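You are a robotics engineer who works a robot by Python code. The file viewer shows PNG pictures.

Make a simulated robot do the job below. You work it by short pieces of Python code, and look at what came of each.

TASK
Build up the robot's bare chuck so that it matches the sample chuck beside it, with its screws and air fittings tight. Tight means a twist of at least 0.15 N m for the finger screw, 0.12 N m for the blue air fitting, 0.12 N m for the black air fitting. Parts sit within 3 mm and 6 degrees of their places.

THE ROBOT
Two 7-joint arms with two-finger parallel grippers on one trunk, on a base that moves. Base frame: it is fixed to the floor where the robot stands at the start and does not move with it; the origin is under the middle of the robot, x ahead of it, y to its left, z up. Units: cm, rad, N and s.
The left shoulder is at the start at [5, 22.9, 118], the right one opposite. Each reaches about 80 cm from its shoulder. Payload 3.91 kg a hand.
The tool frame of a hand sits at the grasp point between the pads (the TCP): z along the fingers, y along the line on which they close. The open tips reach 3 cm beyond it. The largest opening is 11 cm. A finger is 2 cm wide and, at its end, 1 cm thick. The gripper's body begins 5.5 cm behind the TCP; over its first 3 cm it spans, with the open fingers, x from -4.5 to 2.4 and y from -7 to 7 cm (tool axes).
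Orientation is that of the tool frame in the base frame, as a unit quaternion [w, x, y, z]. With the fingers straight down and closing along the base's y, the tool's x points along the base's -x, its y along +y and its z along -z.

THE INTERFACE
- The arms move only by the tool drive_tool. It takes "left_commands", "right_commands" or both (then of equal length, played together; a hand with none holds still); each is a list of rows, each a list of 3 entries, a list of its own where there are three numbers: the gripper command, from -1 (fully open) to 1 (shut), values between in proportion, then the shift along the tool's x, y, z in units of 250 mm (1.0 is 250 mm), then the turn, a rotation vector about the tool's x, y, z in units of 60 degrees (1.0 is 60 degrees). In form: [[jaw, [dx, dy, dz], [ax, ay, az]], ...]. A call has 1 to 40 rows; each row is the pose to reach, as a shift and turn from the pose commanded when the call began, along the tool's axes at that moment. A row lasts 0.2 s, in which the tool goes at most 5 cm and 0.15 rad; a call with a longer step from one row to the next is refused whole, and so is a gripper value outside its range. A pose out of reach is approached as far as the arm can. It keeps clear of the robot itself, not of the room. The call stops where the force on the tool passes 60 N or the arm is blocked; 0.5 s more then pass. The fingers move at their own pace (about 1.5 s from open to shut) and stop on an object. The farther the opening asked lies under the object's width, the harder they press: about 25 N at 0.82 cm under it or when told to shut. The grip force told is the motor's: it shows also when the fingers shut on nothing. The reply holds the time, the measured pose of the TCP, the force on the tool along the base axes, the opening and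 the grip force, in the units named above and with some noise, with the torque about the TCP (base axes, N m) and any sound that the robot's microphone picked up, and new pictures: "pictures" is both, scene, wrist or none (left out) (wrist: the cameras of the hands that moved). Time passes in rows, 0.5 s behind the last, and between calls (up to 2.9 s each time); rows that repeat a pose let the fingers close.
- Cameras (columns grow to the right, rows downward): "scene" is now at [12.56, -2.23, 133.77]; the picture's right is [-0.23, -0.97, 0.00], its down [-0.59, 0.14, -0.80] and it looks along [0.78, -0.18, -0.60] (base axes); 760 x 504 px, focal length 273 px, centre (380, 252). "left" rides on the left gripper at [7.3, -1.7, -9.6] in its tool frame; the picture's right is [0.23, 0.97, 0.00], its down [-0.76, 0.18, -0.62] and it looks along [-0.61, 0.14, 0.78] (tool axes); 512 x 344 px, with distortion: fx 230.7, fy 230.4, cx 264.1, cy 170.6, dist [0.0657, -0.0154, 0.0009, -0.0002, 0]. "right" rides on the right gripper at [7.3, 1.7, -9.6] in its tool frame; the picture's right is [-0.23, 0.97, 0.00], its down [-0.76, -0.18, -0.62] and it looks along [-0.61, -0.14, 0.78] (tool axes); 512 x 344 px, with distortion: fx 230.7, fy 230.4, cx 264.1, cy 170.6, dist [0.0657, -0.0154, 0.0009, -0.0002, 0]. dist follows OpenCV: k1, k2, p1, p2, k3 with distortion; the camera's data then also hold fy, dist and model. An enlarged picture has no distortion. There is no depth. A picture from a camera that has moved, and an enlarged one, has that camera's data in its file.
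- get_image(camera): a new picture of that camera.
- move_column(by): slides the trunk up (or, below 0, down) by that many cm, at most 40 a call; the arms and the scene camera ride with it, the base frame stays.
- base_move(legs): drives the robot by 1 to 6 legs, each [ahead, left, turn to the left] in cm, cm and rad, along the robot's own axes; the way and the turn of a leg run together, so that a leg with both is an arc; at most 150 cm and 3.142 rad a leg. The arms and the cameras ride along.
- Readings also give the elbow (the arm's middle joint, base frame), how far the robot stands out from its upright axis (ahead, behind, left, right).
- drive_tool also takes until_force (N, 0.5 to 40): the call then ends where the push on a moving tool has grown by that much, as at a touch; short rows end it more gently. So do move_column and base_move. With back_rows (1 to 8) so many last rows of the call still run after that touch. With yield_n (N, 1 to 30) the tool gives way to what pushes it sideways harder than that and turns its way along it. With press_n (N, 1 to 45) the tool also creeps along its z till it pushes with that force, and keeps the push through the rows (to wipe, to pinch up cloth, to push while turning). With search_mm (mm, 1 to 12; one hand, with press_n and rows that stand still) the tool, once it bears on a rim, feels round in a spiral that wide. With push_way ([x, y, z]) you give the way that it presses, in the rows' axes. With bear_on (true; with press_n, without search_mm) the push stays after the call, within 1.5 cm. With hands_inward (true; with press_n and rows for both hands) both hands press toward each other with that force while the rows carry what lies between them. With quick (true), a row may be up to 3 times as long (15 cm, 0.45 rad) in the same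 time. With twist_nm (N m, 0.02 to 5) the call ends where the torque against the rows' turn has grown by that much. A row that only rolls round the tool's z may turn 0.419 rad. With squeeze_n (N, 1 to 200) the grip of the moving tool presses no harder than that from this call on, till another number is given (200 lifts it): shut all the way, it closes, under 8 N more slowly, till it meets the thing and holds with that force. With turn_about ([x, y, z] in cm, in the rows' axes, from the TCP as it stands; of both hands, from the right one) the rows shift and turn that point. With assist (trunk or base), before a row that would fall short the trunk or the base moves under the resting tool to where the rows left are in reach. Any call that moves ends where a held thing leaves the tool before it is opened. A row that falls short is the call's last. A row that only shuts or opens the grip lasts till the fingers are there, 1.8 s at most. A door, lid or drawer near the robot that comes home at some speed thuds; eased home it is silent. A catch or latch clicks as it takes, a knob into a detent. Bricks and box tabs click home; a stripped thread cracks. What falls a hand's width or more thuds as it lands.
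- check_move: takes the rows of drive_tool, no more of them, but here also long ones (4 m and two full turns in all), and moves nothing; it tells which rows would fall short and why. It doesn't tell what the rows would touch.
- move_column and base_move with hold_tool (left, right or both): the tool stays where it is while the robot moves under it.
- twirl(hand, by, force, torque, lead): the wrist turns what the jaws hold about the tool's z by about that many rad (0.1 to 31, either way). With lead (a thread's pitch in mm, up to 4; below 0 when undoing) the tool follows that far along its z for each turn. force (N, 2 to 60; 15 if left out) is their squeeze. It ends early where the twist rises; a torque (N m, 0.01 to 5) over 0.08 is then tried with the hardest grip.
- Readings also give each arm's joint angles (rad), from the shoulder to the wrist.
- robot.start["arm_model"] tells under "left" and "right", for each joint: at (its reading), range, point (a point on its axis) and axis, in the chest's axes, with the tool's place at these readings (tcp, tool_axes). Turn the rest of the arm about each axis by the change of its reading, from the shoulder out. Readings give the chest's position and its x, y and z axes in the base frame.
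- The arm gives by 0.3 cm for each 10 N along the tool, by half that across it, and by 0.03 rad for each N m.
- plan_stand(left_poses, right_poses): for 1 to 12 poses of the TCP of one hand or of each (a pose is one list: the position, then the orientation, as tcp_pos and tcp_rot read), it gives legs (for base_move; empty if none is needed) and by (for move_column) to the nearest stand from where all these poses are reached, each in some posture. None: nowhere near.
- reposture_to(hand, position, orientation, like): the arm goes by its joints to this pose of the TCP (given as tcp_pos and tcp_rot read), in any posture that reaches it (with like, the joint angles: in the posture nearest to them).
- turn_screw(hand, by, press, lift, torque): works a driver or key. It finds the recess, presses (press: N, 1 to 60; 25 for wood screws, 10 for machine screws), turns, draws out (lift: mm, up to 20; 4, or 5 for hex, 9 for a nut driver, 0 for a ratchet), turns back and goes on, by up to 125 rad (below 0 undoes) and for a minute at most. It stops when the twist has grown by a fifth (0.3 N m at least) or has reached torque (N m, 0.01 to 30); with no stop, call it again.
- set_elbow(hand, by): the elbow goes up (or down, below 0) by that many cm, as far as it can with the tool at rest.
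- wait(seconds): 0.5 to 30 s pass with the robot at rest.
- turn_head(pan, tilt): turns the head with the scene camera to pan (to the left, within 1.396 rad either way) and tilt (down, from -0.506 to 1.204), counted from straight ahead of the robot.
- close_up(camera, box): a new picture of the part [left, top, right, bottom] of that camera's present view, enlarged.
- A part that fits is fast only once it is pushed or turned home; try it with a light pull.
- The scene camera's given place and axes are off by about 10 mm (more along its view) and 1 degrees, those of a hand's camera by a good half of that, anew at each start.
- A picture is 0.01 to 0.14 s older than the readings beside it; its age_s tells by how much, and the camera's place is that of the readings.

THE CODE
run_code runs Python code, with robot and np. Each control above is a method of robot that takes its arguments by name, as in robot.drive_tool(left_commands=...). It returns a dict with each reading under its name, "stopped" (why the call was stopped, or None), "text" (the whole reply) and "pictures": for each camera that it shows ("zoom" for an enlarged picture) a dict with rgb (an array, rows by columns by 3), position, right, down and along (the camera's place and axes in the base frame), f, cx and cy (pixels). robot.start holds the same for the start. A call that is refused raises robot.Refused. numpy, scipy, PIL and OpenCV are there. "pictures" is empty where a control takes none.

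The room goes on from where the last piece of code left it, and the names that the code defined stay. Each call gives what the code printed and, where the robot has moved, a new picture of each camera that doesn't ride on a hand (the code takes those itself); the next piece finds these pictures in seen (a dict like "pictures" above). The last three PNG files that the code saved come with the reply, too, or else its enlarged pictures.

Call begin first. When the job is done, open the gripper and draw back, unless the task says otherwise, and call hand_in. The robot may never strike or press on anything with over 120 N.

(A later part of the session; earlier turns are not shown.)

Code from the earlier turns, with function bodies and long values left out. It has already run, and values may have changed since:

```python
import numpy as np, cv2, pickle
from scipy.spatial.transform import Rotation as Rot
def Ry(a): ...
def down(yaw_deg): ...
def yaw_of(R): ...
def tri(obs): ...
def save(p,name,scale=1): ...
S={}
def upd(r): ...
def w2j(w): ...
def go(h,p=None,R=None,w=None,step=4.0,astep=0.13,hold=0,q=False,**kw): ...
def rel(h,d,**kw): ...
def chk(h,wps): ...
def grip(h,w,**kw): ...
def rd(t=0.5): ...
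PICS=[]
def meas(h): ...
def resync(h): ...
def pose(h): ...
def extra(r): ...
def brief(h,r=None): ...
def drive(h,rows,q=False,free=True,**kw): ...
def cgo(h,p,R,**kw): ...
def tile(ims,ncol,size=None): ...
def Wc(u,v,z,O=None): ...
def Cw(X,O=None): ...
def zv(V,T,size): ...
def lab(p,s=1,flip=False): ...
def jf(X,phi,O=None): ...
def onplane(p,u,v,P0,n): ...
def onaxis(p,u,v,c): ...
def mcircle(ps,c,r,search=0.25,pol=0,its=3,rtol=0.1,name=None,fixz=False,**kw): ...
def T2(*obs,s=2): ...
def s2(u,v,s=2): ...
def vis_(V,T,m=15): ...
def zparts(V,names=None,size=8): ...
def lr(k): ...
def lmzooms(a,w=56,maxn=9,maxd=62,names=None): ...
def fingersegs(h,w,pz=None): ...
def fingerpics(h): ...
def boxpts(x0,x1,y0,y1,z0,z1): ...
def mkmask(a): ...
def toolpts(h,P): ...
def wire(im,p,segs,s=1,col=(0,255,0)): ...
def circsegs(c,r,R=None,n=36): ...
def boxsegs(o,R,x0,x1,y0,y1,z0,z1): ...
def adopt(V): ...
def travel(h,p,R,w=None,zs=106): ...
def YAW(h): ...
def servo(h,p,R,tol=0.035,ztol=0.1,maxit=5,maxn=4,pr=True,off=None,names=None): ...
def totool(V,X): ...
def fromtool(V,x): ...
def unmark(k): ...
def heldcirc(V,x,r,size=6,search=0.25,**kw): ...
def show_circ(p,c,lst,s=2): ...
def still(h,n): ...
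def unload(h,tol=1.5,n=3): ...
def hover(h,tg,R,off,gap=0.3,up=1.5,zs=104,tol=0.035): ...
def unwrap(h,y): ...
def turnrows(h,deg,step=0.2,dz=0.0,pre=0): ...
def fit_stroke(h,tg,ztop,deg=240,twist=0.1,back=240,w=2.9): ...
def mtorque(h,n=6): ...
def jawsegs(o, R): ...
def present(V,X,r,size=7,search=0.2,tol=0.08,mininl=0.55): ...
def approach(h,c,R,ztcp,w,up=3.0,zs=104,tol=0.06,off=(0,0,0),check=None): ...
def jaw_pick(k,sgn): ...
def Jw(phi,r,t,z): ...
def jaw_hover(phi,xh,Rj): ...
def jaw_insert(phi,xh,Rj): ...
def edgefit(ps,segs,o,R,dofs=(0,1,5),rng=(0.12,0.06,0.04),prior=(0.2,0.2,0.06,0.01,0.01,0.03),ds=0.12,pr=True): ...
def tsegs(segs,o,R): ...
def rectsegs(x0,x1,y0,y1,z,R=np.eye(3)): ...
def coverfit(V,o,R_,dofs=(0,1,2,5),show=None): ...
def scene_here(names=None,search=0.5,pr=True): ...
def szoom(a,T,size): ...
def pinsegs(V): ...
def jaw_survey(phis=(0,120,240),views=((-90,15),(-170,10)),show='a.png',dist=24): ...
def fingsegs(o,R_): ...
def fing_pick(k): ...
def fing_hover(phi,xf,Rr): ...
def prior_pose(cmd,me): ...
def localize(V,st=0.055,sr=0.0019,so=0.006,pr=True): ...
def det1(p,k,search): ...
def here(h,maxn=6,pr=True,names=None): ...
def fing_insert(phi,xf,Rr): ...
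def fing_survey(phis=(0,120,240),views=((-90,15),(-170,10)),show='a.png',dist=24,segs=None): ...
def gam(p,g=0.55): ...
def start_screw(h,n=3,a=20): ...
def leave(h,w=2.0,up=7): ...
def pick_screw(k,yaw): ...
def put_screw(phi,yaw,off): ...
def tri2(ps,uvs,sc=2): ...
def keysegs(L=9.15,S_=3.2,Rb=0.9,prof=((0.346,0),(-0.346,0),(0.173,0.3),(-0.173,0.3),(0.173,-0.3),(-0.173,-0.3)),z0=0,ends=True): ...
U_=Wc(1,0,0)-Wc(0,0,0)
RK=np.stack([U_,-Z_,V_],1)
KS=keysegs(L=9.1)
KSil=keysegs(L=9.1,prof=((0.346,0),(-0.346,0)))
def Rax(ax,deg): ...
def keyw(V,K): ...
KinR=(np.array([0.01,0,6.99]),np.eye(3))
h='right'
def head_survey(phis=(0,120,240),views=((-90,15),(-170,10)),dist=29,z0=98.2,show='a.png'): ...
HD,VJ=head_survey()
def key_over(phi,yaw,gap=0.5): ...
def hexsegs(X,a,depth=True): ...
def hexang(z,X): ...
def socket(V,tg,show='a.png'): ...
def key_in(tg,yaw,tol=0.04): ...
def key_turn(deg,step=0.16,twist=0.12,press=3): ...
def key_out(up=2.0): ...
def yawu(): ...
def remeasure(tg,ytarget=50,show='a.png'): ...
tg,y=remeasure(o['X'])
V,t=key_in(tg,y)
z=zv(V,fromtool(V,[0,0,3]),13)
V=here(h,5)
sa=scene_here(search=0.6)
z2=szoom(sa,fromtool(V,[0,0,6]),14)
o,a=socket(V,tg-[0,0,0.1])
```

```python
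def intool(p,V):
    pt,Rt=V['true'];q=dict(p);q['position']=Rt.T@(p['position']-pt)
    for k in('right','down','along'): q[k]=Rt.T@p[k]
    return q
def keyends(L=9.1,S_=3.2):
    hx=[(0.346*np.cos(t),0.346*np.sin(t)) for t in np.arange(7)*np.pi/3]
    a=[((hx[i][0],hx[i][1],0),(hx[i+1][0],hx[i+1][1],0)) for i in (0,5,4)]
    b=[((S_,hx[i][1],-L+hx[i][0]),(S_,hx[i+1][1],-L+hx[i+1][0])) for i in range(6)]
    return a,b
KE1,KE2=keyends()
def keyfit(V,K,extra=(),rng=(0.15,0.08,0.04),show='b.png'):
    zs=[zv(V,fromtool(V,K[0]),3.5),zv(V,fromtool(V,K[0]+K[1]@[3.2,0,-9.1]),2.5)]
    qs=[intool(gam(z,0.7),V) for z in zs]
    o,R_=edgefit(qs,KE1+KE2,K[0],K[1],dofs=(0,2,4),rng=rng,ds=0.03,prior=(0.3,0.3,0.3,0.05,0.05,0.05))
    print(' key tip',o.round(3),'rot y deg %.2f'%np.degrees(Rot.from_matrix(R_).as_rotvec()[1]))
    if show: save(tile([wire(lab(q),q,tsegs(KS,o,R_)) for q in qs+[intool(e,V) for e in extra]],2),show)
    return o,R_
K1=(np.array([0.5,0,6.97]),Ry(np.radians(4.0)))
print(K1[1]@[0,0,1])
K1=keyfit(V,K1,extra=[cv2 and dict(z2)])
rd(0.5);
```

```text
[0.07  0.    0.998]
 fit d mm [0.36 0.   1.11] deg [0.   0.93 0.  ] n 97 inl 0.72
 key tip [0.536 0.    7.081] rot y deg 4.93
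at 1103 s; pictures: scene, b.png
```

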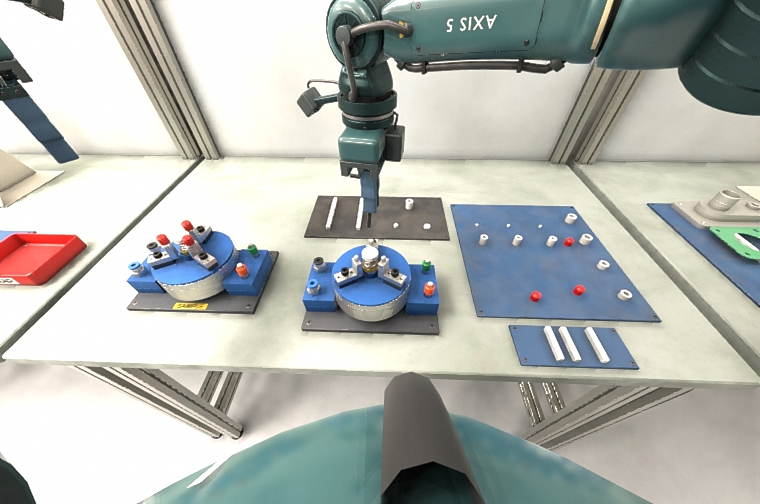

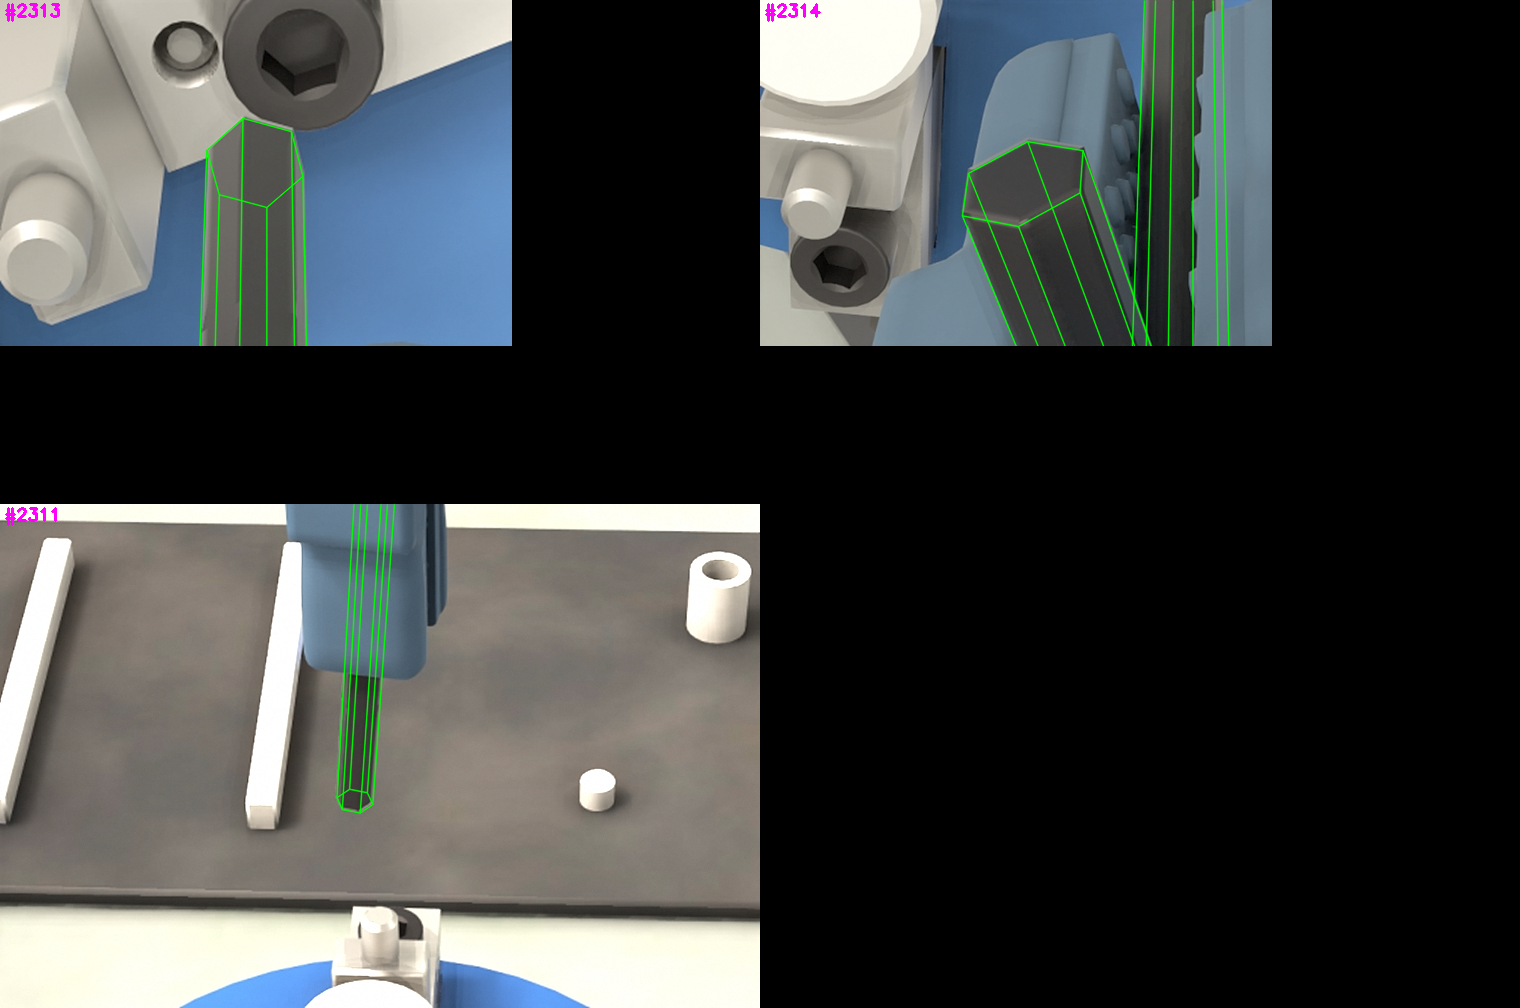

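```python
KinR=K1
ML=np.array([[0,0,1],[1,0,0],[0,1,0]],float)
Rh=Rax(U_,-45)@RK;oh=Wc(0,-21,104.5)
RRc=Rh@KinR[1].T;pRc=oh-RRc@KinR[0]
RLc=Rh@ML.T;kl=np.array([0.8,0,2.0]);pLc=oh-RLc@kl
cgo('right',[56,-16,113],down(-150),q=True,step=2.5)
cgo('right',pRc,RRc,step=2.5,astep=0.1,hold=1)
print(S['right_joint angles'],S['right_elbow'])
print(chk('left',[([52,5,119],down(250))]))
cgo('left',[52,8,119],down(255),w=3,step=3,astep=0.14,q=True)
print(chk('left',[(pLc-RLc[:,2]*8,RLc),(pLc,RLc)]))
cgo('left',pLc-RLc[:,2]*8,RLc,step=2.5,astep=0.1,q=True)
cgo('left',pLc-RLc[:,2]*3,RLc,step=1.0,hold=2,q=True)
VR=here('right',5);adopt(VR);VL=here('left',5);adopt(VL)
ok_,Rk_=keyw(VR,KinR)
z3=zv(VL,ok_-Rk_[:,2]*2,9);save(wire(lab(gam(z3,0.7),2),z3,tsegs(KS,ok_,Rk_),2),'b.png')
```

```text
right p=[ 56.68 -27.05 109.55] cmd=[ 56.5  -26.94 109.52] yaw=-166.8 tilt=[43.2 13.5] F=[-0.2, 0.4, -0.5] T=[0.0, 0.04, 0.0] w=0.56 g=24.8 stop=None
[1.96, 1.136, -1.92, 1.738, -0.665, 1.253, 0.391] [36.72, -58.16, 123.24]
every row is in reach
every row is in reach
loc right ['r1', 'K2', 'M1', 'K1', 'B4'] true-cmd mm [ 1.24 -0.5   0.2 ] sd [0.2  0.17 0.22] max 0.05 chi 4
loc left ['r1', 'r2', 'K3', 'K4', 'r3'] true-cmd mm [-0.12  1.65 -0.29] sd [0.21 0.18 0.22] max 0.07 chi 11
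at 1115 s; pictures: scene, b.png
```

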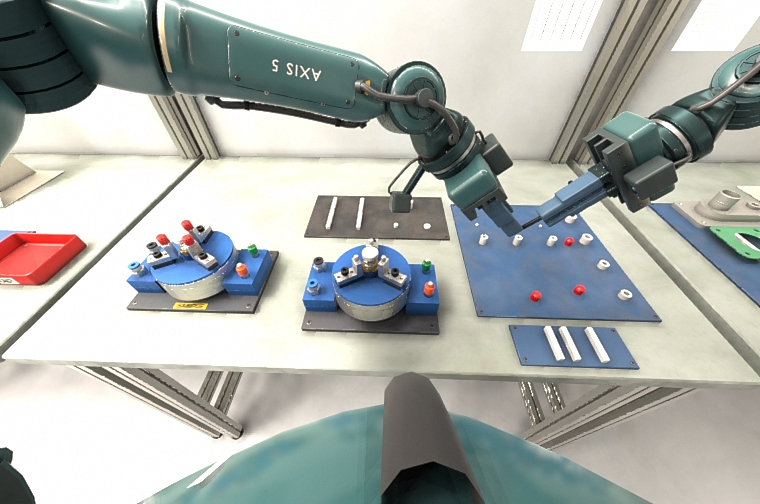

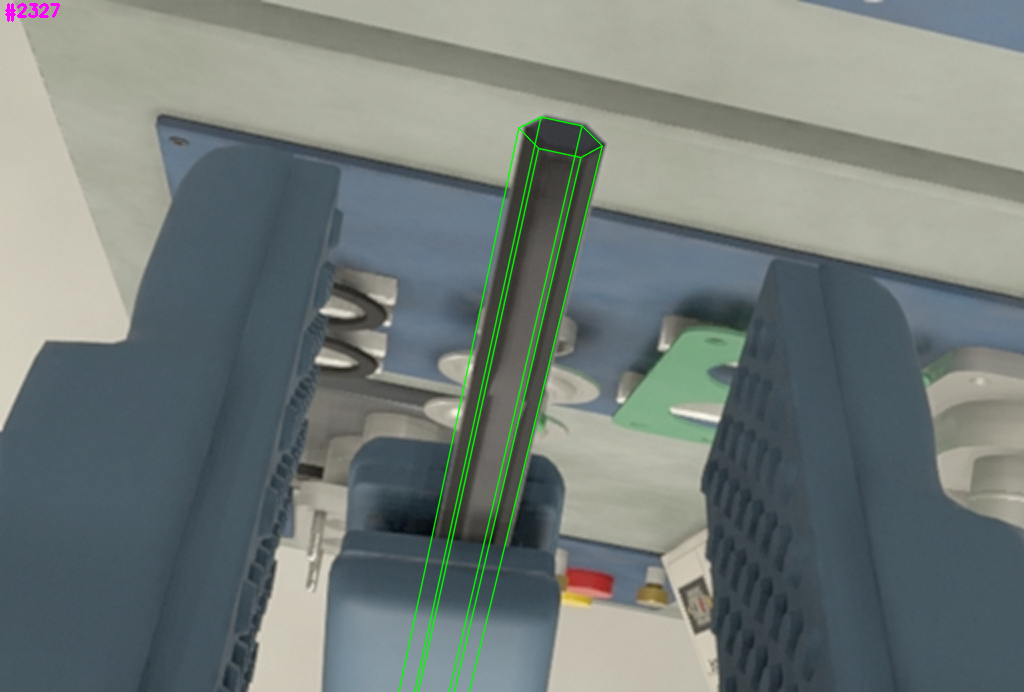

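```python
RLc=Rk_@ML.T;pLc=ok_-RLc@kl
r=go('left',pLc,RLc,step=0.5,hold=1,free=False,until_force=3,q=True)
VL=servo('left',pLc,RLc,tol=0.05,ztol=0.06,maxn=5,maxit=3)
drive('left',[[w2j(1.2),[0,0,0],[0,0,0]]],q=True)
grip('left',0,squeeze_n=6)
drive('left',still('left',4),squeeze_n=200);brief('right')
assert 0.45<S['left_grip_width']<0.75 and S['left_grip_force']>20
VL=here('left',5);VR=here('right',5);ok_,Rk_=keyw(VR,KinR)
ptl,Rtl=VL['true'];KinL=(Rtl.T@(ok_-ptl),Rtl.T@Rk_);print(KinL)
grip('right',2.2)
VL=here('left',5);VR=here('right',5);adopt(VR)
KinL=(KinL[0]*[1,0,1],KinL[1]);oh,Rh=keyw(VL,KinL)
pr_=oh-Rh[:,2]*6.9
go('right',pr_,Rh,step=0.3,astep=0.03,hold=1,free=False,q=True)
VR=servo('right',pr_,Rh,tol=0.04,ztol=0.06,maxn=5,maxit=3)
VL=here('left',5);oh2,Rh2=keyw(VL,KinL)
print('key in right tool',totool(VR,oh2),np.degrees(Rot.from_matrix(VR['true'][1].T@Rh2).as_rotvec()))
z=zv(VR,oh-Rh[:,2]*5,14);save(wire(lab(gam(z,0.7),2),z,tsegs(KS,oh2,Rh2),2),'a.png')
```

```text
servo ['r1', 'r2', 'K3', 'K4', 'r3'] err mm [ 0.77  0.88 -0.66] deg [-0.06  0.36 -0.09] sd [0.19 0.17 0.2 ]
 servo ['r1', 'r2', 'K3', 'K4', 'r3'] err mm [ 0.15 -0.2   0.12] deg [-0.1   0.37 -0.11] sd [0.19 0.17 0.2 ]
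left p=[ 55.73 -21.17 106.58] cmd=[ 55.56 -21.19 106.49] yaw=-80.2 tilt=[-44.2  -7.5] F=[0.2, -0.6, 0.9] T=[-0.02, 0.0, 0.0] w=0.65 g=4.0 stop=None
left p=[ 55.73 -21.17 106.58] cmd=[ 55.56 -21.19 106.49] yaw=-80.2 tilt=[-44.4  -7.3] F=[0.0, 0.0, 0.4] T=[-0.01, -0.04, 0.03] w=0.55 g=25.1 stop=None
right p=[ 56.67 -27.05 109.55] cmd=[ 56.63 -26.99 109.54] yaw=-167.0 tilt=[43.3 13.5] F=[0.6, 0.6, -0.3] T=[-0.03, 0.02, -0.01] w=0.56 g=25.6 stop=None
loc left ['r1', 'r2', 'K3', 'K4', 'r3'] true-cmd mm [ 0.43  0.35 -0.23] sd [0.19 0.17 0.2 ] max 0.06 chi 8
loc right ['r1', 'K2', 'M1', 'K1', 'B4'] true-cmd mm [ 0.17 -0.02 -0.08] sd [0.2  0.17 0.22] max 0.04 chi 3
(array([ 0.742, -0.024,  2.02 ]), array([[-0.002, -0.   ,  1.   ],
       [ 1.   , -0.001,  0.002],
       [ 0.001,  1.   ,  0.   ]]))
right p=[ 56.64 -27.04 109.55] cmd=[ 56.63 -26.99 109.54] yaw=-167.2 tilt=[43.3 13.4] F=[0.2, 0.4, 0.3] T=[-0.02, 0.0, -0.02] w=2.15 g=0.0 stop=None
loc left ['r1', 'r2', 'K3', 'K4', 'r3'] true-cmd mm [ 0.44  0.24 -0.34] sd [0.19 0.17 0.2 ] max 0.10 chi 9
loc right ['r1', 'K2', 'M1', 'K1', 'B4'] true-cmd mm [-0.26  0.01 -0.15] sd [0.2  0.17 0.22] max 0.04 chi 2
 servo ['r1', 'K2', 'M1', 'K1', 'B4'] err mm [ 0.29 -0.31 -0.09] deg [-0.08 -0.03 -0.26] sd [0.2  0.17 0.22]
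 servo ['r1', 'K2', 'M1', 'K1', 'B4'] err mm [-0.52 -0.52  0.75] deg [-0.08  0.07  0.22] sd [0.2  0.17 0.22]
 servo ['r1', 'K2', 'M1', 'K1', 'B4'] err mm [-0.64  0.51 -0.07] deg [-0.07  0.05  0.29] sd [0.2  0.17 0.22]
 servo ['r1', 'K2', 'M1', 'K1', 'B4'] err mm [0.04 0.91 0.83] deg [-0.12  0.   -0.18] sd [0.2  0.17 0.22]
loc left ['r1', 'r2', 'K3', 'K4', 'r3'] true-cmd mm [ 0.28  0.19 -0.33] sd [0.19 0.17 0.2 ] max 0.06 chi 6
key in right tool [ 0.019 -0.107  6.901] [-0.149  0.123  0.122]
at 1123 s; pictures: scene, a.png
```

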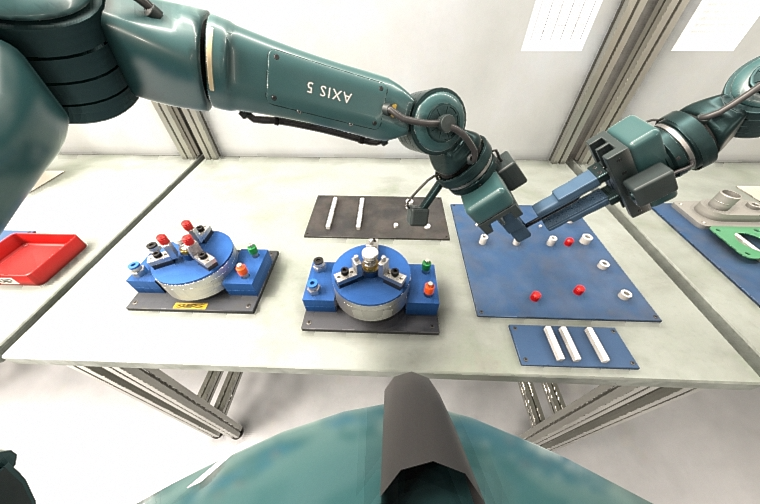

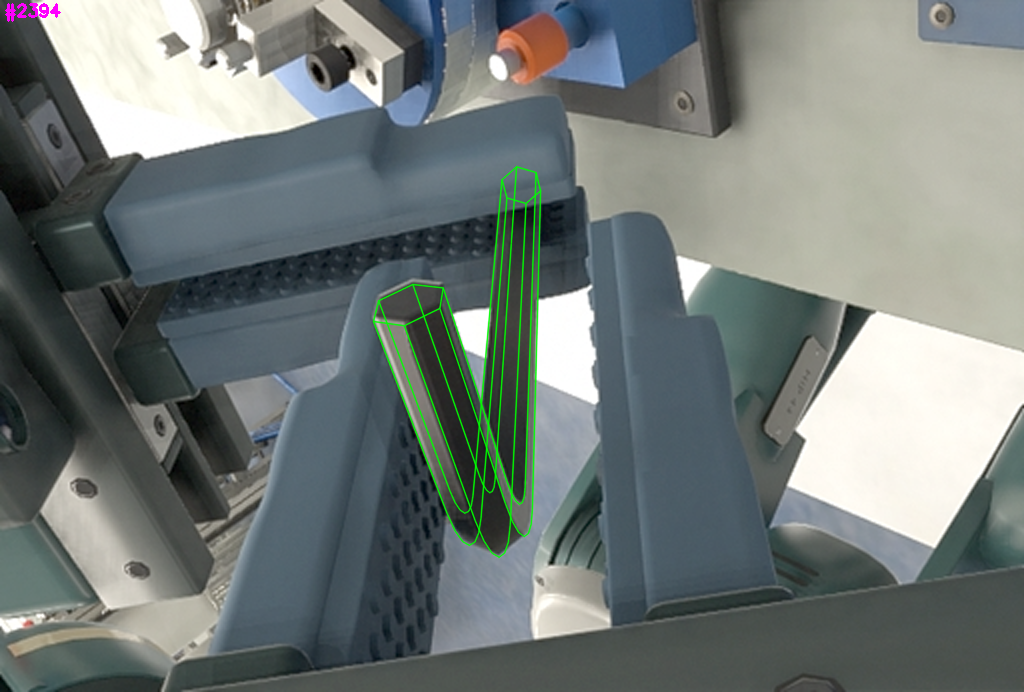

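```python
drive('right',[[w2j(1.1),[0,0,0],[0,0,0]]],q=True)
grip('right',0,squeeze_n=6)
drive('right',still('right',4),squeeze_n=200)
assert 0.4<S['right_grip_width']<0.7 and S['right_grip_force']>20
grip('left',3.0)
pl,Rl=pose('left');go('left',pl-Rl[:,2]*5,Rl,step=1.0,hold=2,q=True)
VR=here('right',5);VL=here('left',5)
KinR=keyfit(VR,(np.array([0.02,0,6.9]),np.eye(3)),rng=(0.08,0.04))
ok_,Rk_=keyw(VR,KinR)
z3=zv(VL,ok_-Rk_[:,2]*2,9);save(wire(lab(gam(z3,0.7),2),z3,tsegs(KS,ok_,Rk_),2),'a.png')
cgo('left',[52,0,118],down(270),w=8,step=3,astep=0.12,q=True)
cgo('left',[48,36,118],down(150),step=3,astep=0.14,q=True)
cgo('right',[56,-18,112],down(-150),step=2,astep=0.1,q=True)
print(S['right_joint angles'],S['right_elbow'])
```

```text
right p=[ 56.48 -26.8  109.37] cmd=[ 56.57 -26.97 109.29] yaw=-170.0 tilt=[44.7  8. ] F=[-2.4, 0.6, 1.6] T=[0.0, 0.06, 0.04] w=0.58 g=6.0 stop=None
right p=[ 56.61 -26.82 109.31] cmd=[ 56.57 -26.97 109.29] yaw=-170.0 tilt=[44.7  8. ] F=[-2.4, -0.7, 0.8] T=[0.04, -0.01, 0.01] w=0.59 g=25.2 stop=None
left p=[ 55.63 -21.25 106.67] cmd=[ 55.56 -21.19 106.49] yaw=-80.3 tilt=[-44.3  -7.5] F=[0.2, -0.7, 0.8] T=[-0.01, 0.0, 0.01] w=2.92 g=0.0 stop=None
loc right ['r1', 'K2', 'M1', 'K1', 'B4'] true-cmd mm [0.27 0.8  0.16] sd [0.2  0.17 0.22] max 0.03 chi 2
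loc left ['r1', 'r2', 'K3', 'K4', 'r3'] true-cmd mm [ 0.51 -0.59 -0.15] sd [0.22 0.19 0.23] max 0.06 chi 3
 fit d mm [-0.03  0.   -0.77] deg [ 0.  -0.1  0. ] n 96 inl 0.86
 key tip [0.017 0.    6.823] rot y deg -0.10
[2.217, 0.557, -1.998, 1.74, -1.049, 1.449, 0.663] [43.42, -44.87, 133.56]
at 1136 s; pictures: scene, b.png, a.png
```

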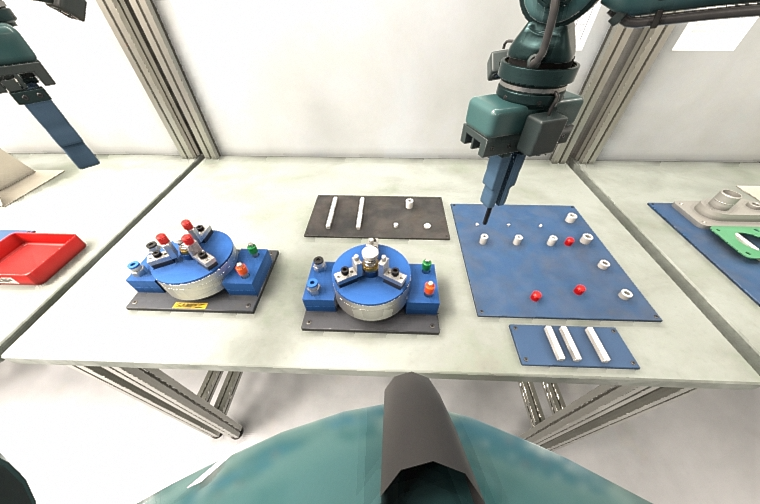

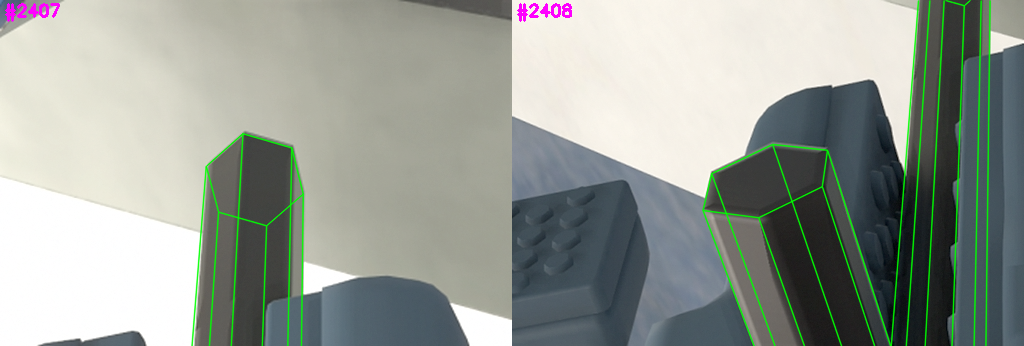

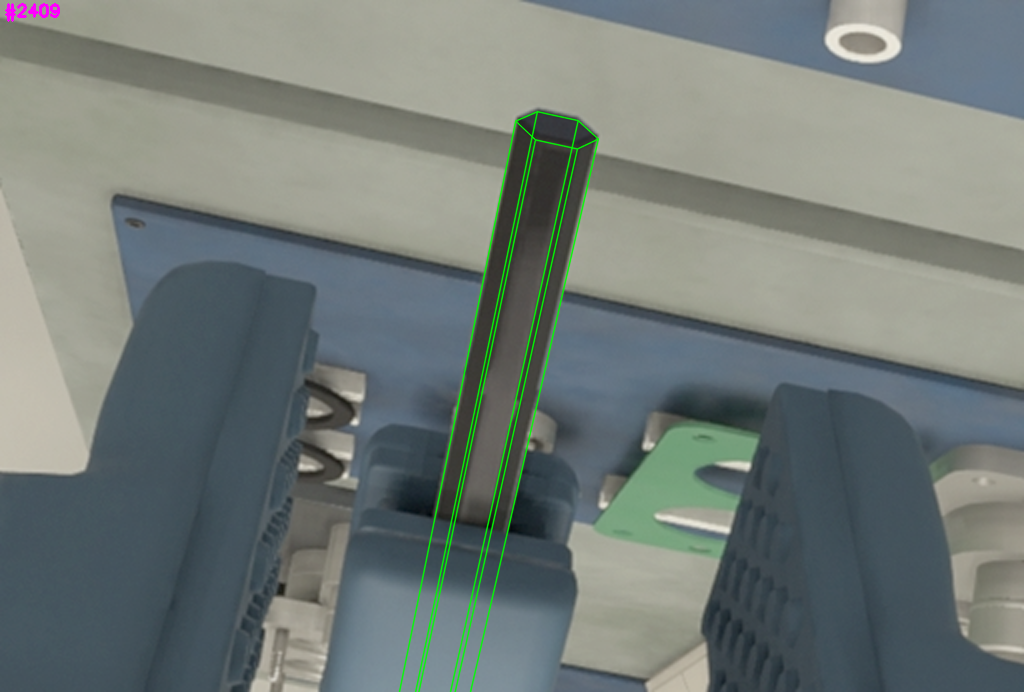

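```python
def j7(): return S['right_joint angles'][6]
def spin(deg):
    if abs(deg)<0.3: return
    assert abs(j7()+np.radians(deg))<2.85
    rows=turnrows(h,deg,step=0.3);drive(h,rows+[rows[-1]],q=True)
def remeasure(tg,show='a.png',jmin=-2.7):
    y=yaw_of(pose(h)[1]);go(h,tg+[0,0,2.1]-down(y)@KinR[0],down(y),q=True,hold=1,step=1.0)
    V1=here(h,5,pr=False);adopt(V1);o1,a1=socket(V1,tg,None);z1=V1['more'][-1]
    spin(-150 if j7()>0 else 150)
    V2=here(h,5,pr=False);adopt(V2);o2,a2=socket(V2,tg,show);z2=V2['more'][-1]
    X,e=tri([(z1,)+tuple(o1['uv']),(z2,)+tuple(o2['uv'])])
    a=a1+((a2-a1+30)%60-30)/2
    print(' head',X.round(3),e.round(3),'hex',a)
    if min(o1['inl'],o2['inl'])<0.6 or e.max()>0.05: raise Exception('bad socket fit')
    return X,a
def align(a,jmin=-2.7):
    y=yaw_of(pose(h)[1]);room=np.degrees(j7()-jmin);d=room-((y+room-a)%60)
    spin(-d);return y+d
def stroke(tg,a,zslow=97.80,slow=False):
    y=align(a)
    V,t=key_in(tg,y)
    if t[2]-tg[2]>-0.35: return None,0
    room=np.degrees(2.72-j7())
    deg=room if slow else min(room,(tg[2]-zslow)/0.125*360)
    r,tu=key_turn(deg)
    return r,tu
r=upd(robot.set_elbow(hand='right',by=-8));resync(h)
tg=np.array([56.83,-0.53,97.97])
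travel(h,tg+[0,0,2.1]-down(-200)@KinR[0],down(-200),zs=110)
print(S['right_joint angles'],S['right_elbow'])
tg,a=remeasure(tg)
r,tu=stroke(tg,a)
print(S['right_joint angles'])
key_out()
tg,a=remeasure(tg-[0,0,tu/360*0.125])
```

```text
[1.806, 0.086, -1.653, 1.309, -1.323, 1.571, 1.714] [48.92, -29.7, 125.51]
 socket d [ 0.006 -0.003  0.   ] r 0.376 inl 0.96 hex 5 conf 3.21
 socket d [0.011 0.003 0.   ] r 0.377 inl 0.96 hex 5 conf 2.78
 head [56.839 -0.53  97.969] [0.004 0.004] hex 5.0
 aim err mm [ 0.17 -0.21] tip-top [ 0.019 -0.011 -0.463]
 turned 262 dz -0.06 F [-0.2, 2.1, 2.8] T [0.11, 0.02, 0.01] None
[1.73, 0.098, -1.63, 1.333, -1.408, 1.562, 2.721]
 socket d [-0.011 -0.032  0.   ] r 0.376 inl 1.00 hex 47 conf 2.82
 socket d [-0.006 -0.03   0.   ] r 0.378 inl 0.93 hex 47 conf 3.36
 head [56.83  -0.561 97.872] [0.002 0.002] hex 47.0
at 1160 s; pictures: scene, a.png
```

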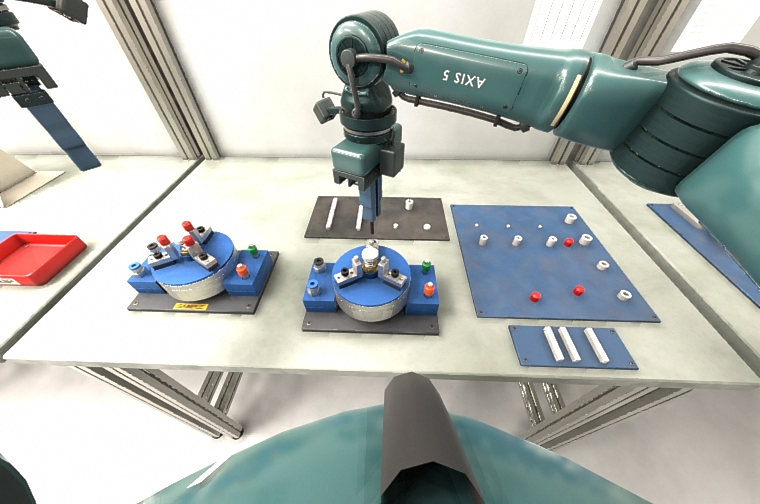

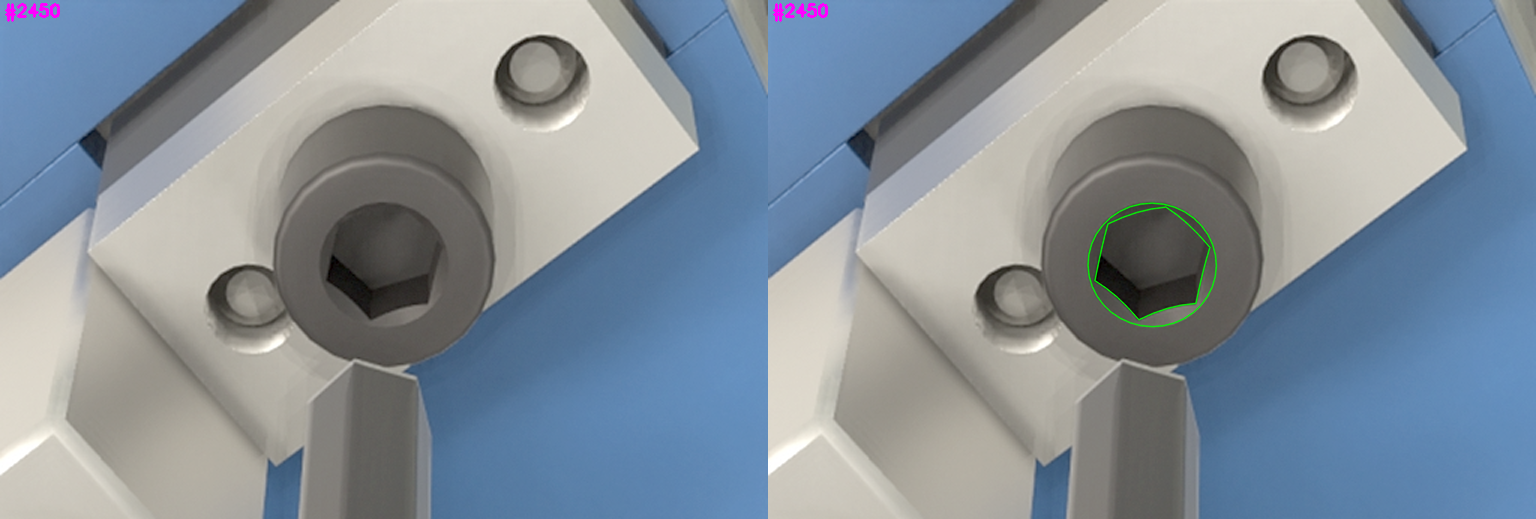

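```python
r,tu=stroke(tg,a,zslow=97.77)
def slow_in(twist=0.1):
    tot=0
    while True:
        room=np.degrees(2.72-j7())
        if room<10: return None,tot
        r,tu=key_turn(min(room,130),step=0.06,twist=twist);tot+=tu
        if r['stopped']: return r,tot
if not r['stopped']:
    key_out()
    tg,a=remeasure(tg-[0,0,tu/360*0.125])
    y=align(a);V,t=key_in(tg,y);assert t[2]-tg[2]<-0.35
    T0,F0=mtorque(h,4);print('T0',T0,F0)
    r,tot=slow_in();print(tot)
print(mtorque(h,6),j7())
```

```text
right p=[ 56.76  -0.46 104.24] cmd=[ 56.76  -0.46 104.24] yaw=47.1 tilt=[-0.2  0.2] F=[0.2, 0.2, 0.8] T=[0.02, -0.01, 0.0] w=0.59 g=24.2 stop=stopped in row 10 (right hand): the force on the tool changed by as much as was asked; the commanded pose now lies on the row's line, as far along as the tool got | stopped in row 10 (right hand): the force on the tool changed by as much as was asked; the commanded pose now lies on the row's line, as far along as the tool got
 aim err mm [ 0.22 -0.16] tip-top [ 0.011  0.014 -0.447]
 turned 295 dz -0.10 F [0.0, 0.1, 1.9] T [0.03, 0.0, 0.04] None
 socket d [0.019 0.017 0.   ] r 0.377 inl 1.00 hex 56 conf 2.65
 socket d [0.003 0.001 0.   ] r 0.378 inl 0.94 hex 56 conf 3.30
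 head [56.843 -0.552 97.793] [0.007 0.007] hex 56.0
 aim err mm [ 0.45 -0.41] tip-top [ 0.003 -0.023 -0.474]
T0 [ 0.055 -0.003  0.   ] [0.15  0.823 2.745]
 turned 130 dz -0.15 F [0.1, 1.8, 3.6] T [0.14, 0.01, 0.04] None
right p=[ 56.8   -0.59 104.07] cmd=[ 56.8   -0.59 104.07] yaw=-172.1 tilt=[-0.   0.3] F=[0.0, 0.8, 0.1] T=[0.08, -0.03, 0.03] w=0.59 g=25.1 stop=stopped in row 13 (right hand): the torque grew by the amount asked; the commanded pose is now the measured one | stopped in row 13 (right hand): the torque grew by the amount asked; the commanded pose is now the measured one
 turned 38 dz 0.01 F [0.0, 0.8, 0.1] T [0.08, -0.03, 0.03] stopped in row 13 (right hand): the torque grew by the amount asked; the commanded pose is now the measured one
168.19136116288342
(array([ 0.053, -0.003,  0.035]), array([-0.328,  0.568, -0.148])) 1.253
at 1205 s; pictures: scene, a.png
```

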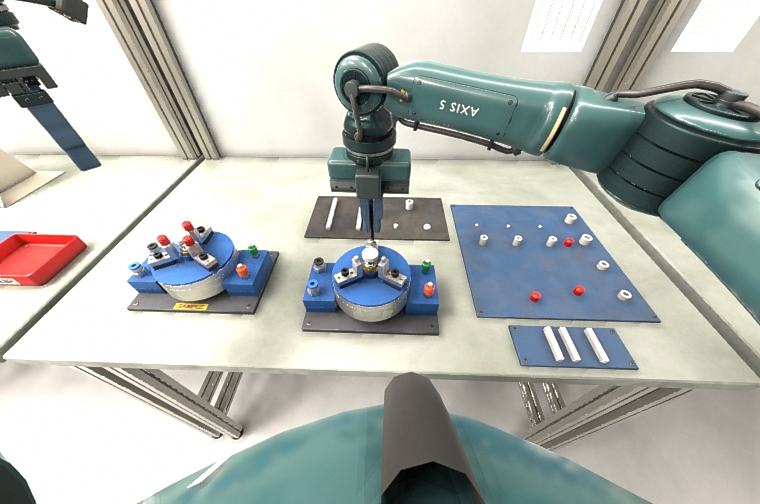

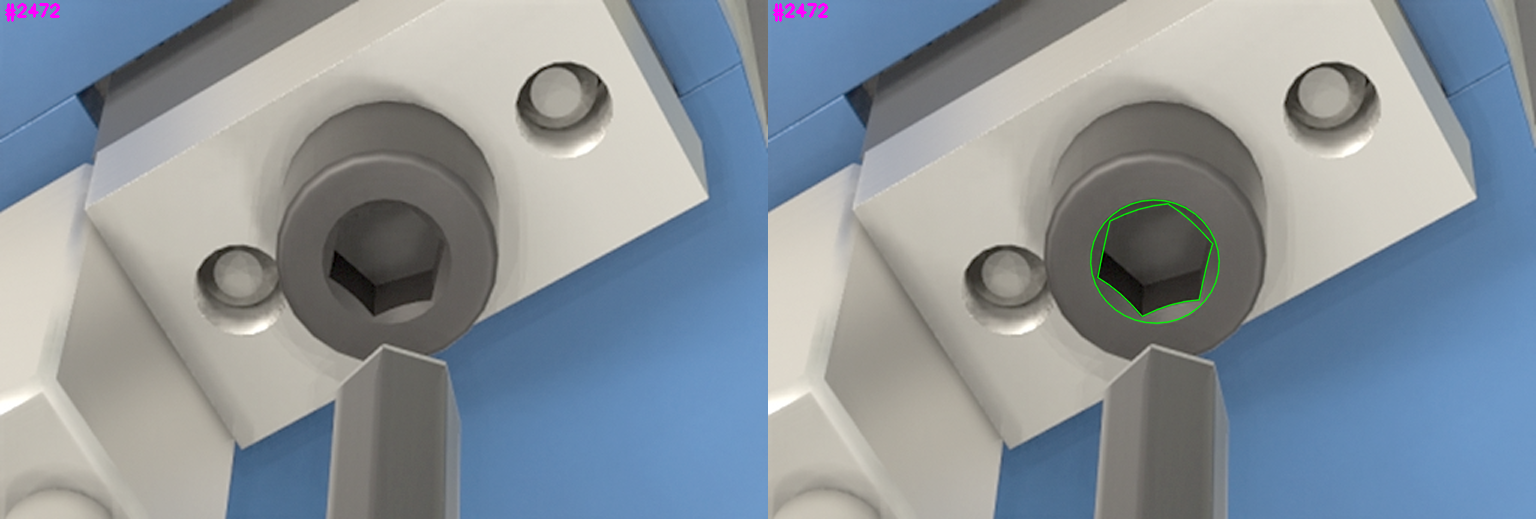

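```python
def finish(target=0.225,st=2.0,nmax=25):
    tot=0;log=[]
    for i in range(nmax):
        assert j7()<2.85
        r=drive(h,turnrows(h,st,step=0.02),q=True,free=False);tot+=st
        T,F=mtorque(h,3);log.append(T[2])
        print('%.1f deg Tz %.3f'%(tot,T[2]),'Txy',T[:2].round(2),'F',F.round(1),'w',S['right_grip_width'],[l for l in extra(r) if 'joints allow' not in l])
        if T[2]>target: break
    T,F=mtorque(h,8);print('held',T.round(3),F.round(1));return T[2]
TQ={}
TQ[0]=finish(nmax=12)
```

```text
2.0 deg Tz 0.137 Txy [0.17 0.  ] F [-0.8  2.  -0.1] w 0.59 []
4.0 deg Tz 0.137 Txy [ 0.1  -0.02] F [-0.9  1.3 -0.1] w 0.59 []
6.0 deg Tz 0.113 Txy [0.   0.03] F [-0.2  0.6 -0.1] w 0.59 []
8.0 deg Tz 0.117 Txy [0.   0.01] F [-0.2  0.7  0.2] w 0.59 []
10.0 deg Tz 0.127 Txy [0.13 0.03] F [-0.4  2.  -0. ] w 0.59 []
12.0 deg Tz 0.143 Txy [-0.01 -0.02] F [-0.   0.6 -0.1] w 0.59 []
14.0 deg Tz 0.150 Txy [0.18 0.04] F [-0.1  2.5  0.1] w 0.59 []
16.0 deg Tz 0.153 Txy [0.03 0.07] F [-2.2  1.2 -0. ] w 0.59 []
18.0 deg Tz 0.157 Txy [ 0.08 -0.01] F [-0.7  2.  -0.1] w 0.59 []
20.0 deg Tz 0.143 Txy [0.09 0.03] F [-0.2  1.3 -0.2] w 0.59 []
22.0 deg Tz 0.190 Txy [0.14 0.01] F [-0.4  2.2  0. ] w 0.59 []
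24.0 deg Tz 0.163 Txy [0.1  0.12] F [-2.2  1.8 -0. ] w 0.6 []
held [0.1   0.095 0.159] [-2.6  1.7 -0. ]
at 1235 s; pictures: scene
```

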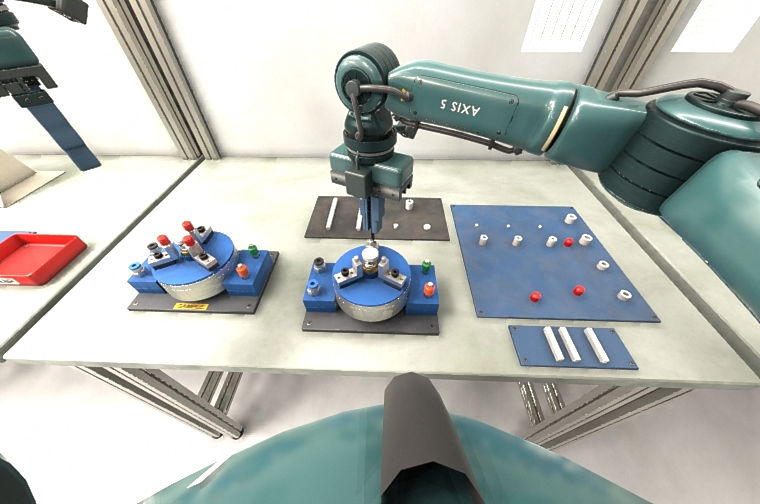

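```python
TQ[0]=finish(target=0.23,st=4,nmax=14)
V=here(h,4);z=zv(V,fromtool(V,[0,0,3]),13);save(wire(lab(gam(z),2),z,tsegs(KS,*keyw(V,KinR)),2),'b.png');print(j7())
```

```text
4.0 deg Tz 0.213 Txy [-0.04 -0.02] F [-0.2  0.6  2.7] w 0.6 []
8.0 deg Tz 0.203 Txy [ 0.1  -0.04] F [-0.4  2.5  2.4] w 0.6 []
12.0 deg Tz 0.243 Txy [0.11 0.02] F [0.  2.7 2.7] w 0.6 []
held [0.111 0.02  0.222] [0.1 2.5 2.5]
loc right ['B2', 'C1', 'S3'] true-cmd mm [-0.12 -0.36  0.38] sd [0.24 0.16 0.29] max 0.03 chi 5
1.881
at 1247 s; pictures: scene, b.png
```

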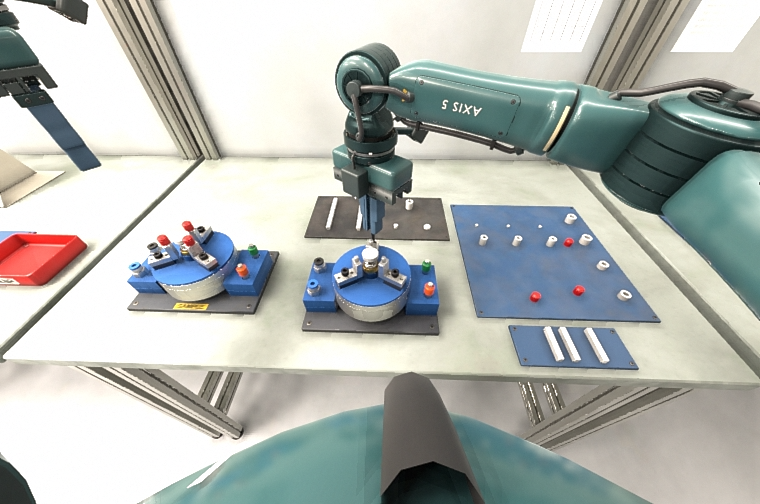

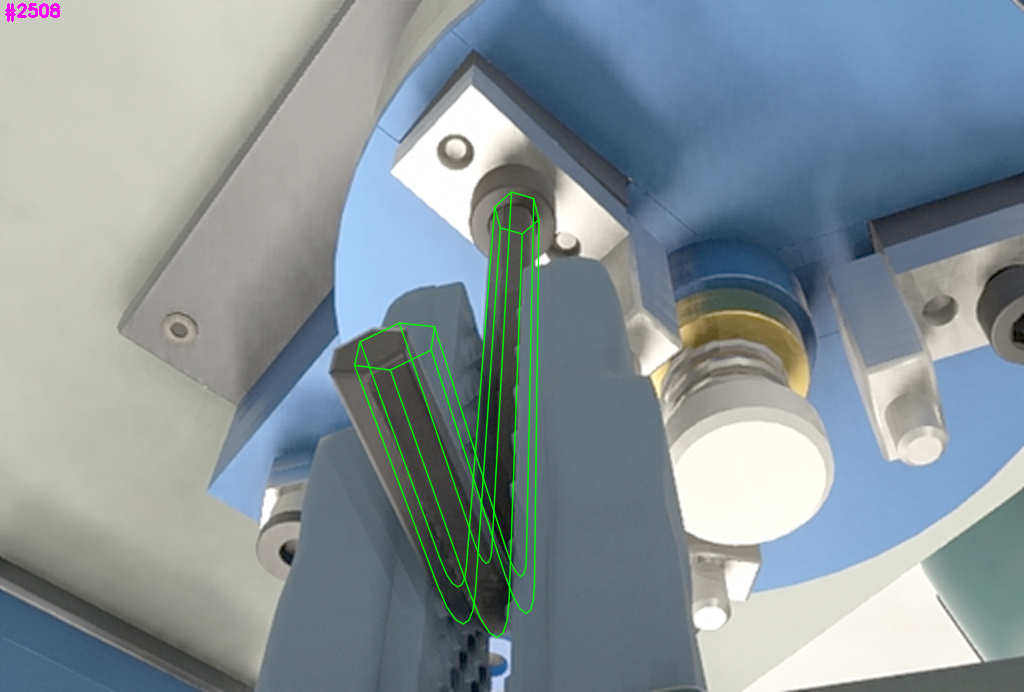

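```python
def relieve():
    drive(h,turnrows(h,-4,step=0.03),q=True,free=False)
    T,F=mtorque(h,3);print(' relieved',T.round(3),F.round(1))
    if T[2]>0.08:
        drive(h,turnrows(h,-2,step=0.03),q=True,free=False)
        T,F=mtorque(h,3);print(' relieved',T.round(3),F.round(1))
relieve();key_out()
tgA,aA=remeasure(np.array([56.82,-0.55,97.72]));print(jf(tgA,0))
V=here(h,4);KinR=keyfit(V,KinR,rng=(0.1,0.05))
tg=HD[120].copy()
y=yaw_of(pose(h)[1])
travel(h,tg+[0,0,2.1]-down(y)@KinR[0],down(y),zs=110)
print(S['right_joint angles'],S['right_elbow'])
tg,a=remeasure(tg,show='c.png')
print(robot.check_move(right_commands=turnrows(h,np.degrees(-2.7-j7()),step=0.3))['text'])
print(robot.check_move(right_commands=turnrows(h,np.degrees(2.72-j7()),step=0.3))['text'])
```

```text
relieved [ 0.227 -0.003  0.047] [-0.   3.   0.3]
 socket d [-0.157  0.236  0.   ] r 0.365 inl 0.33 hex 37 conf 1.57
 socket d [-0.006  0.058  0.   ] r 0.378 inl 0.96 hex 44 conf 3.02
 head [56.767 -0.39  98.002] [0.011 0.011] hex 40.5
Traceback (most recent call last):
  File "code151", line 8, in <module>
    tgA,aA=remeasure(np.array([56.82,-0.55,97.72]));print(jf(tgA,0))
           ~~~~~~~~~^^^^^^^^^^^^^^^^^^^^^^^^^^^^^^^
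  File "code147", line 14, in remeasure
    if min(o1['inl'],o2['inl'])<0.6 or e.max()>0.05: raise Exception('bad socket fit')
                                                     ^^^^^^^^^^^^^^^^^^^^^^^^^^^^^^^^^
Exception: bad socket fit
at 1254 s; pictures: scene, a.png
```

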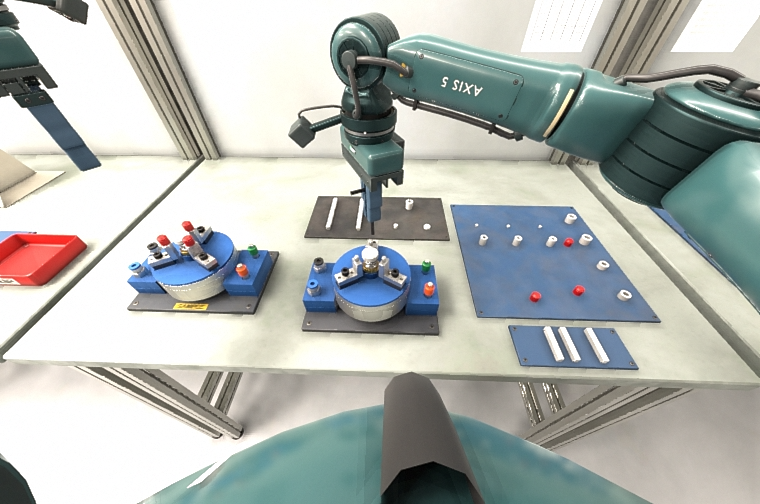

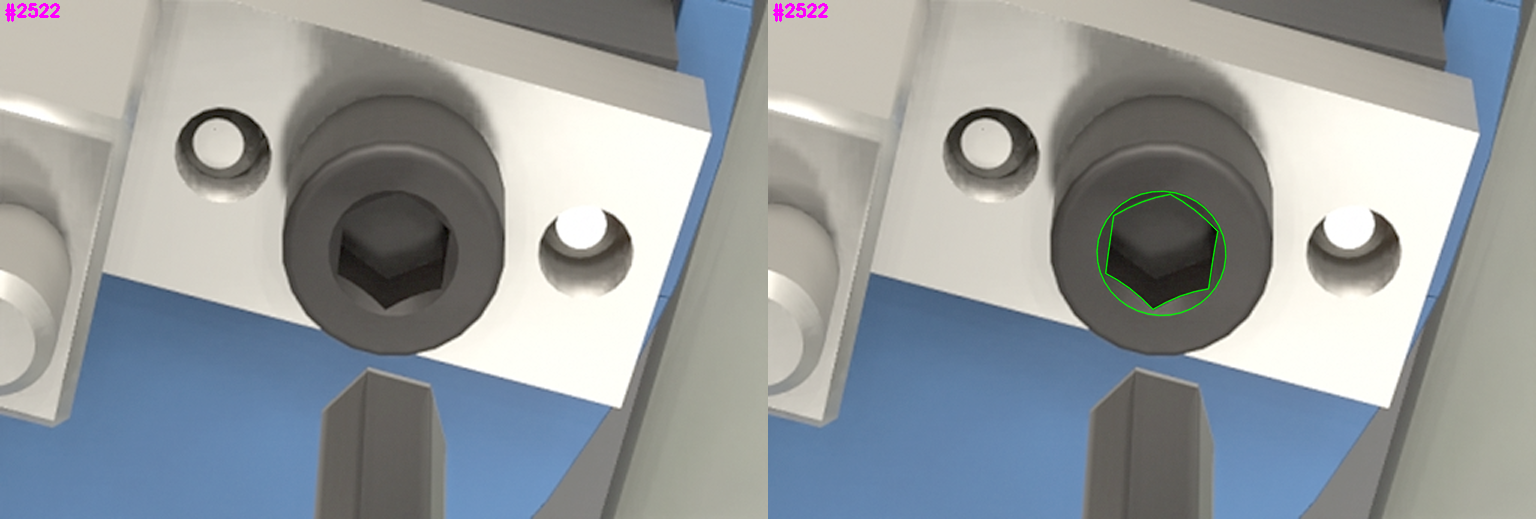

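```python
ids=sorted(PICS)[-14:]
bad=[i for i in ids if i<2522 and PICS[i]['rgb'].shape[1]==512]
save(tile([lab(gam(PICS[i],0.6)) for i in range(2513,2517)],2),'b.png')
def remeasure(tg,show='a.png',up=2.1):
    y=yaw_of(pose(h)[1]);go(h,tg+[0,0,up]-down(y)@KinR[0],down(y),q=True,hold=1,step=1.0)
    got=[];sg=-1 if j7()>0 else 1
    for i,d in enumerate((0,130,60,50)):
        if abs(j7()+np.radians(sg*d))>2.75: sg=-sg
        spin(sg*d)
        V1=here(h,5,pr=False);adopt(V1);o1,a1=socket(V1,tg,show);z1=V1['more'][-1]
        if o1['inl']>0.75 and abs(o1['r']-0.376)<0.012: got.append((z1,o1,a1))
        if len(got)==2: break
    if len(got)<2: raise Exception('bad socket fit')
    X,e=tri([(z,)+tuple(o['uv']) for z,o,_ in got])
    a1,a2=got[0][2],got[1][2]
    a=a1+((a2-a1+30)%60-30)/2
    print(' head',X.round(3),e.round(3),'hex',a)
    if e.max()>0.05: raise Exception('bad socket fit')
    return X,a
tgA,aA=remeasure(np.array([56.82,-0.52,97.72]),show=None);print(jf(tgA,0))
V=here(h,4);KinR=keyfit(V,KinR,rng=(0.1,0.05),show='a.png')
tg=HD[120].copy()
y=yaw_of(pose(h)[1])
travel(h,tg+[0,0,2.1]-down(y)@KinR[0],down(y),zs=110)
print(S['right_joint angles'],S['right_elbow'])
tg,a=remeasure(tg,show='c.png')
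print(robot.check_move(right_commands=turnrows(h,np.degrees(-2.7-j7()),step=0.3))['text'])
print(robot.check_move(right_commands=turnrows(h,np.degrees(2.72-j7()),step=0.3))['text'])
```

```text
Traceback (most recent call last):
  File "code152", line 1, in <module>
    ids=sorted(PICS)[-14:]
        ~~~~~~^^^^^^
TypeError: '<' not supported between instances of 'dict' and 'dict'
at 1254 s; pictures: none, as the robot has not moved
```

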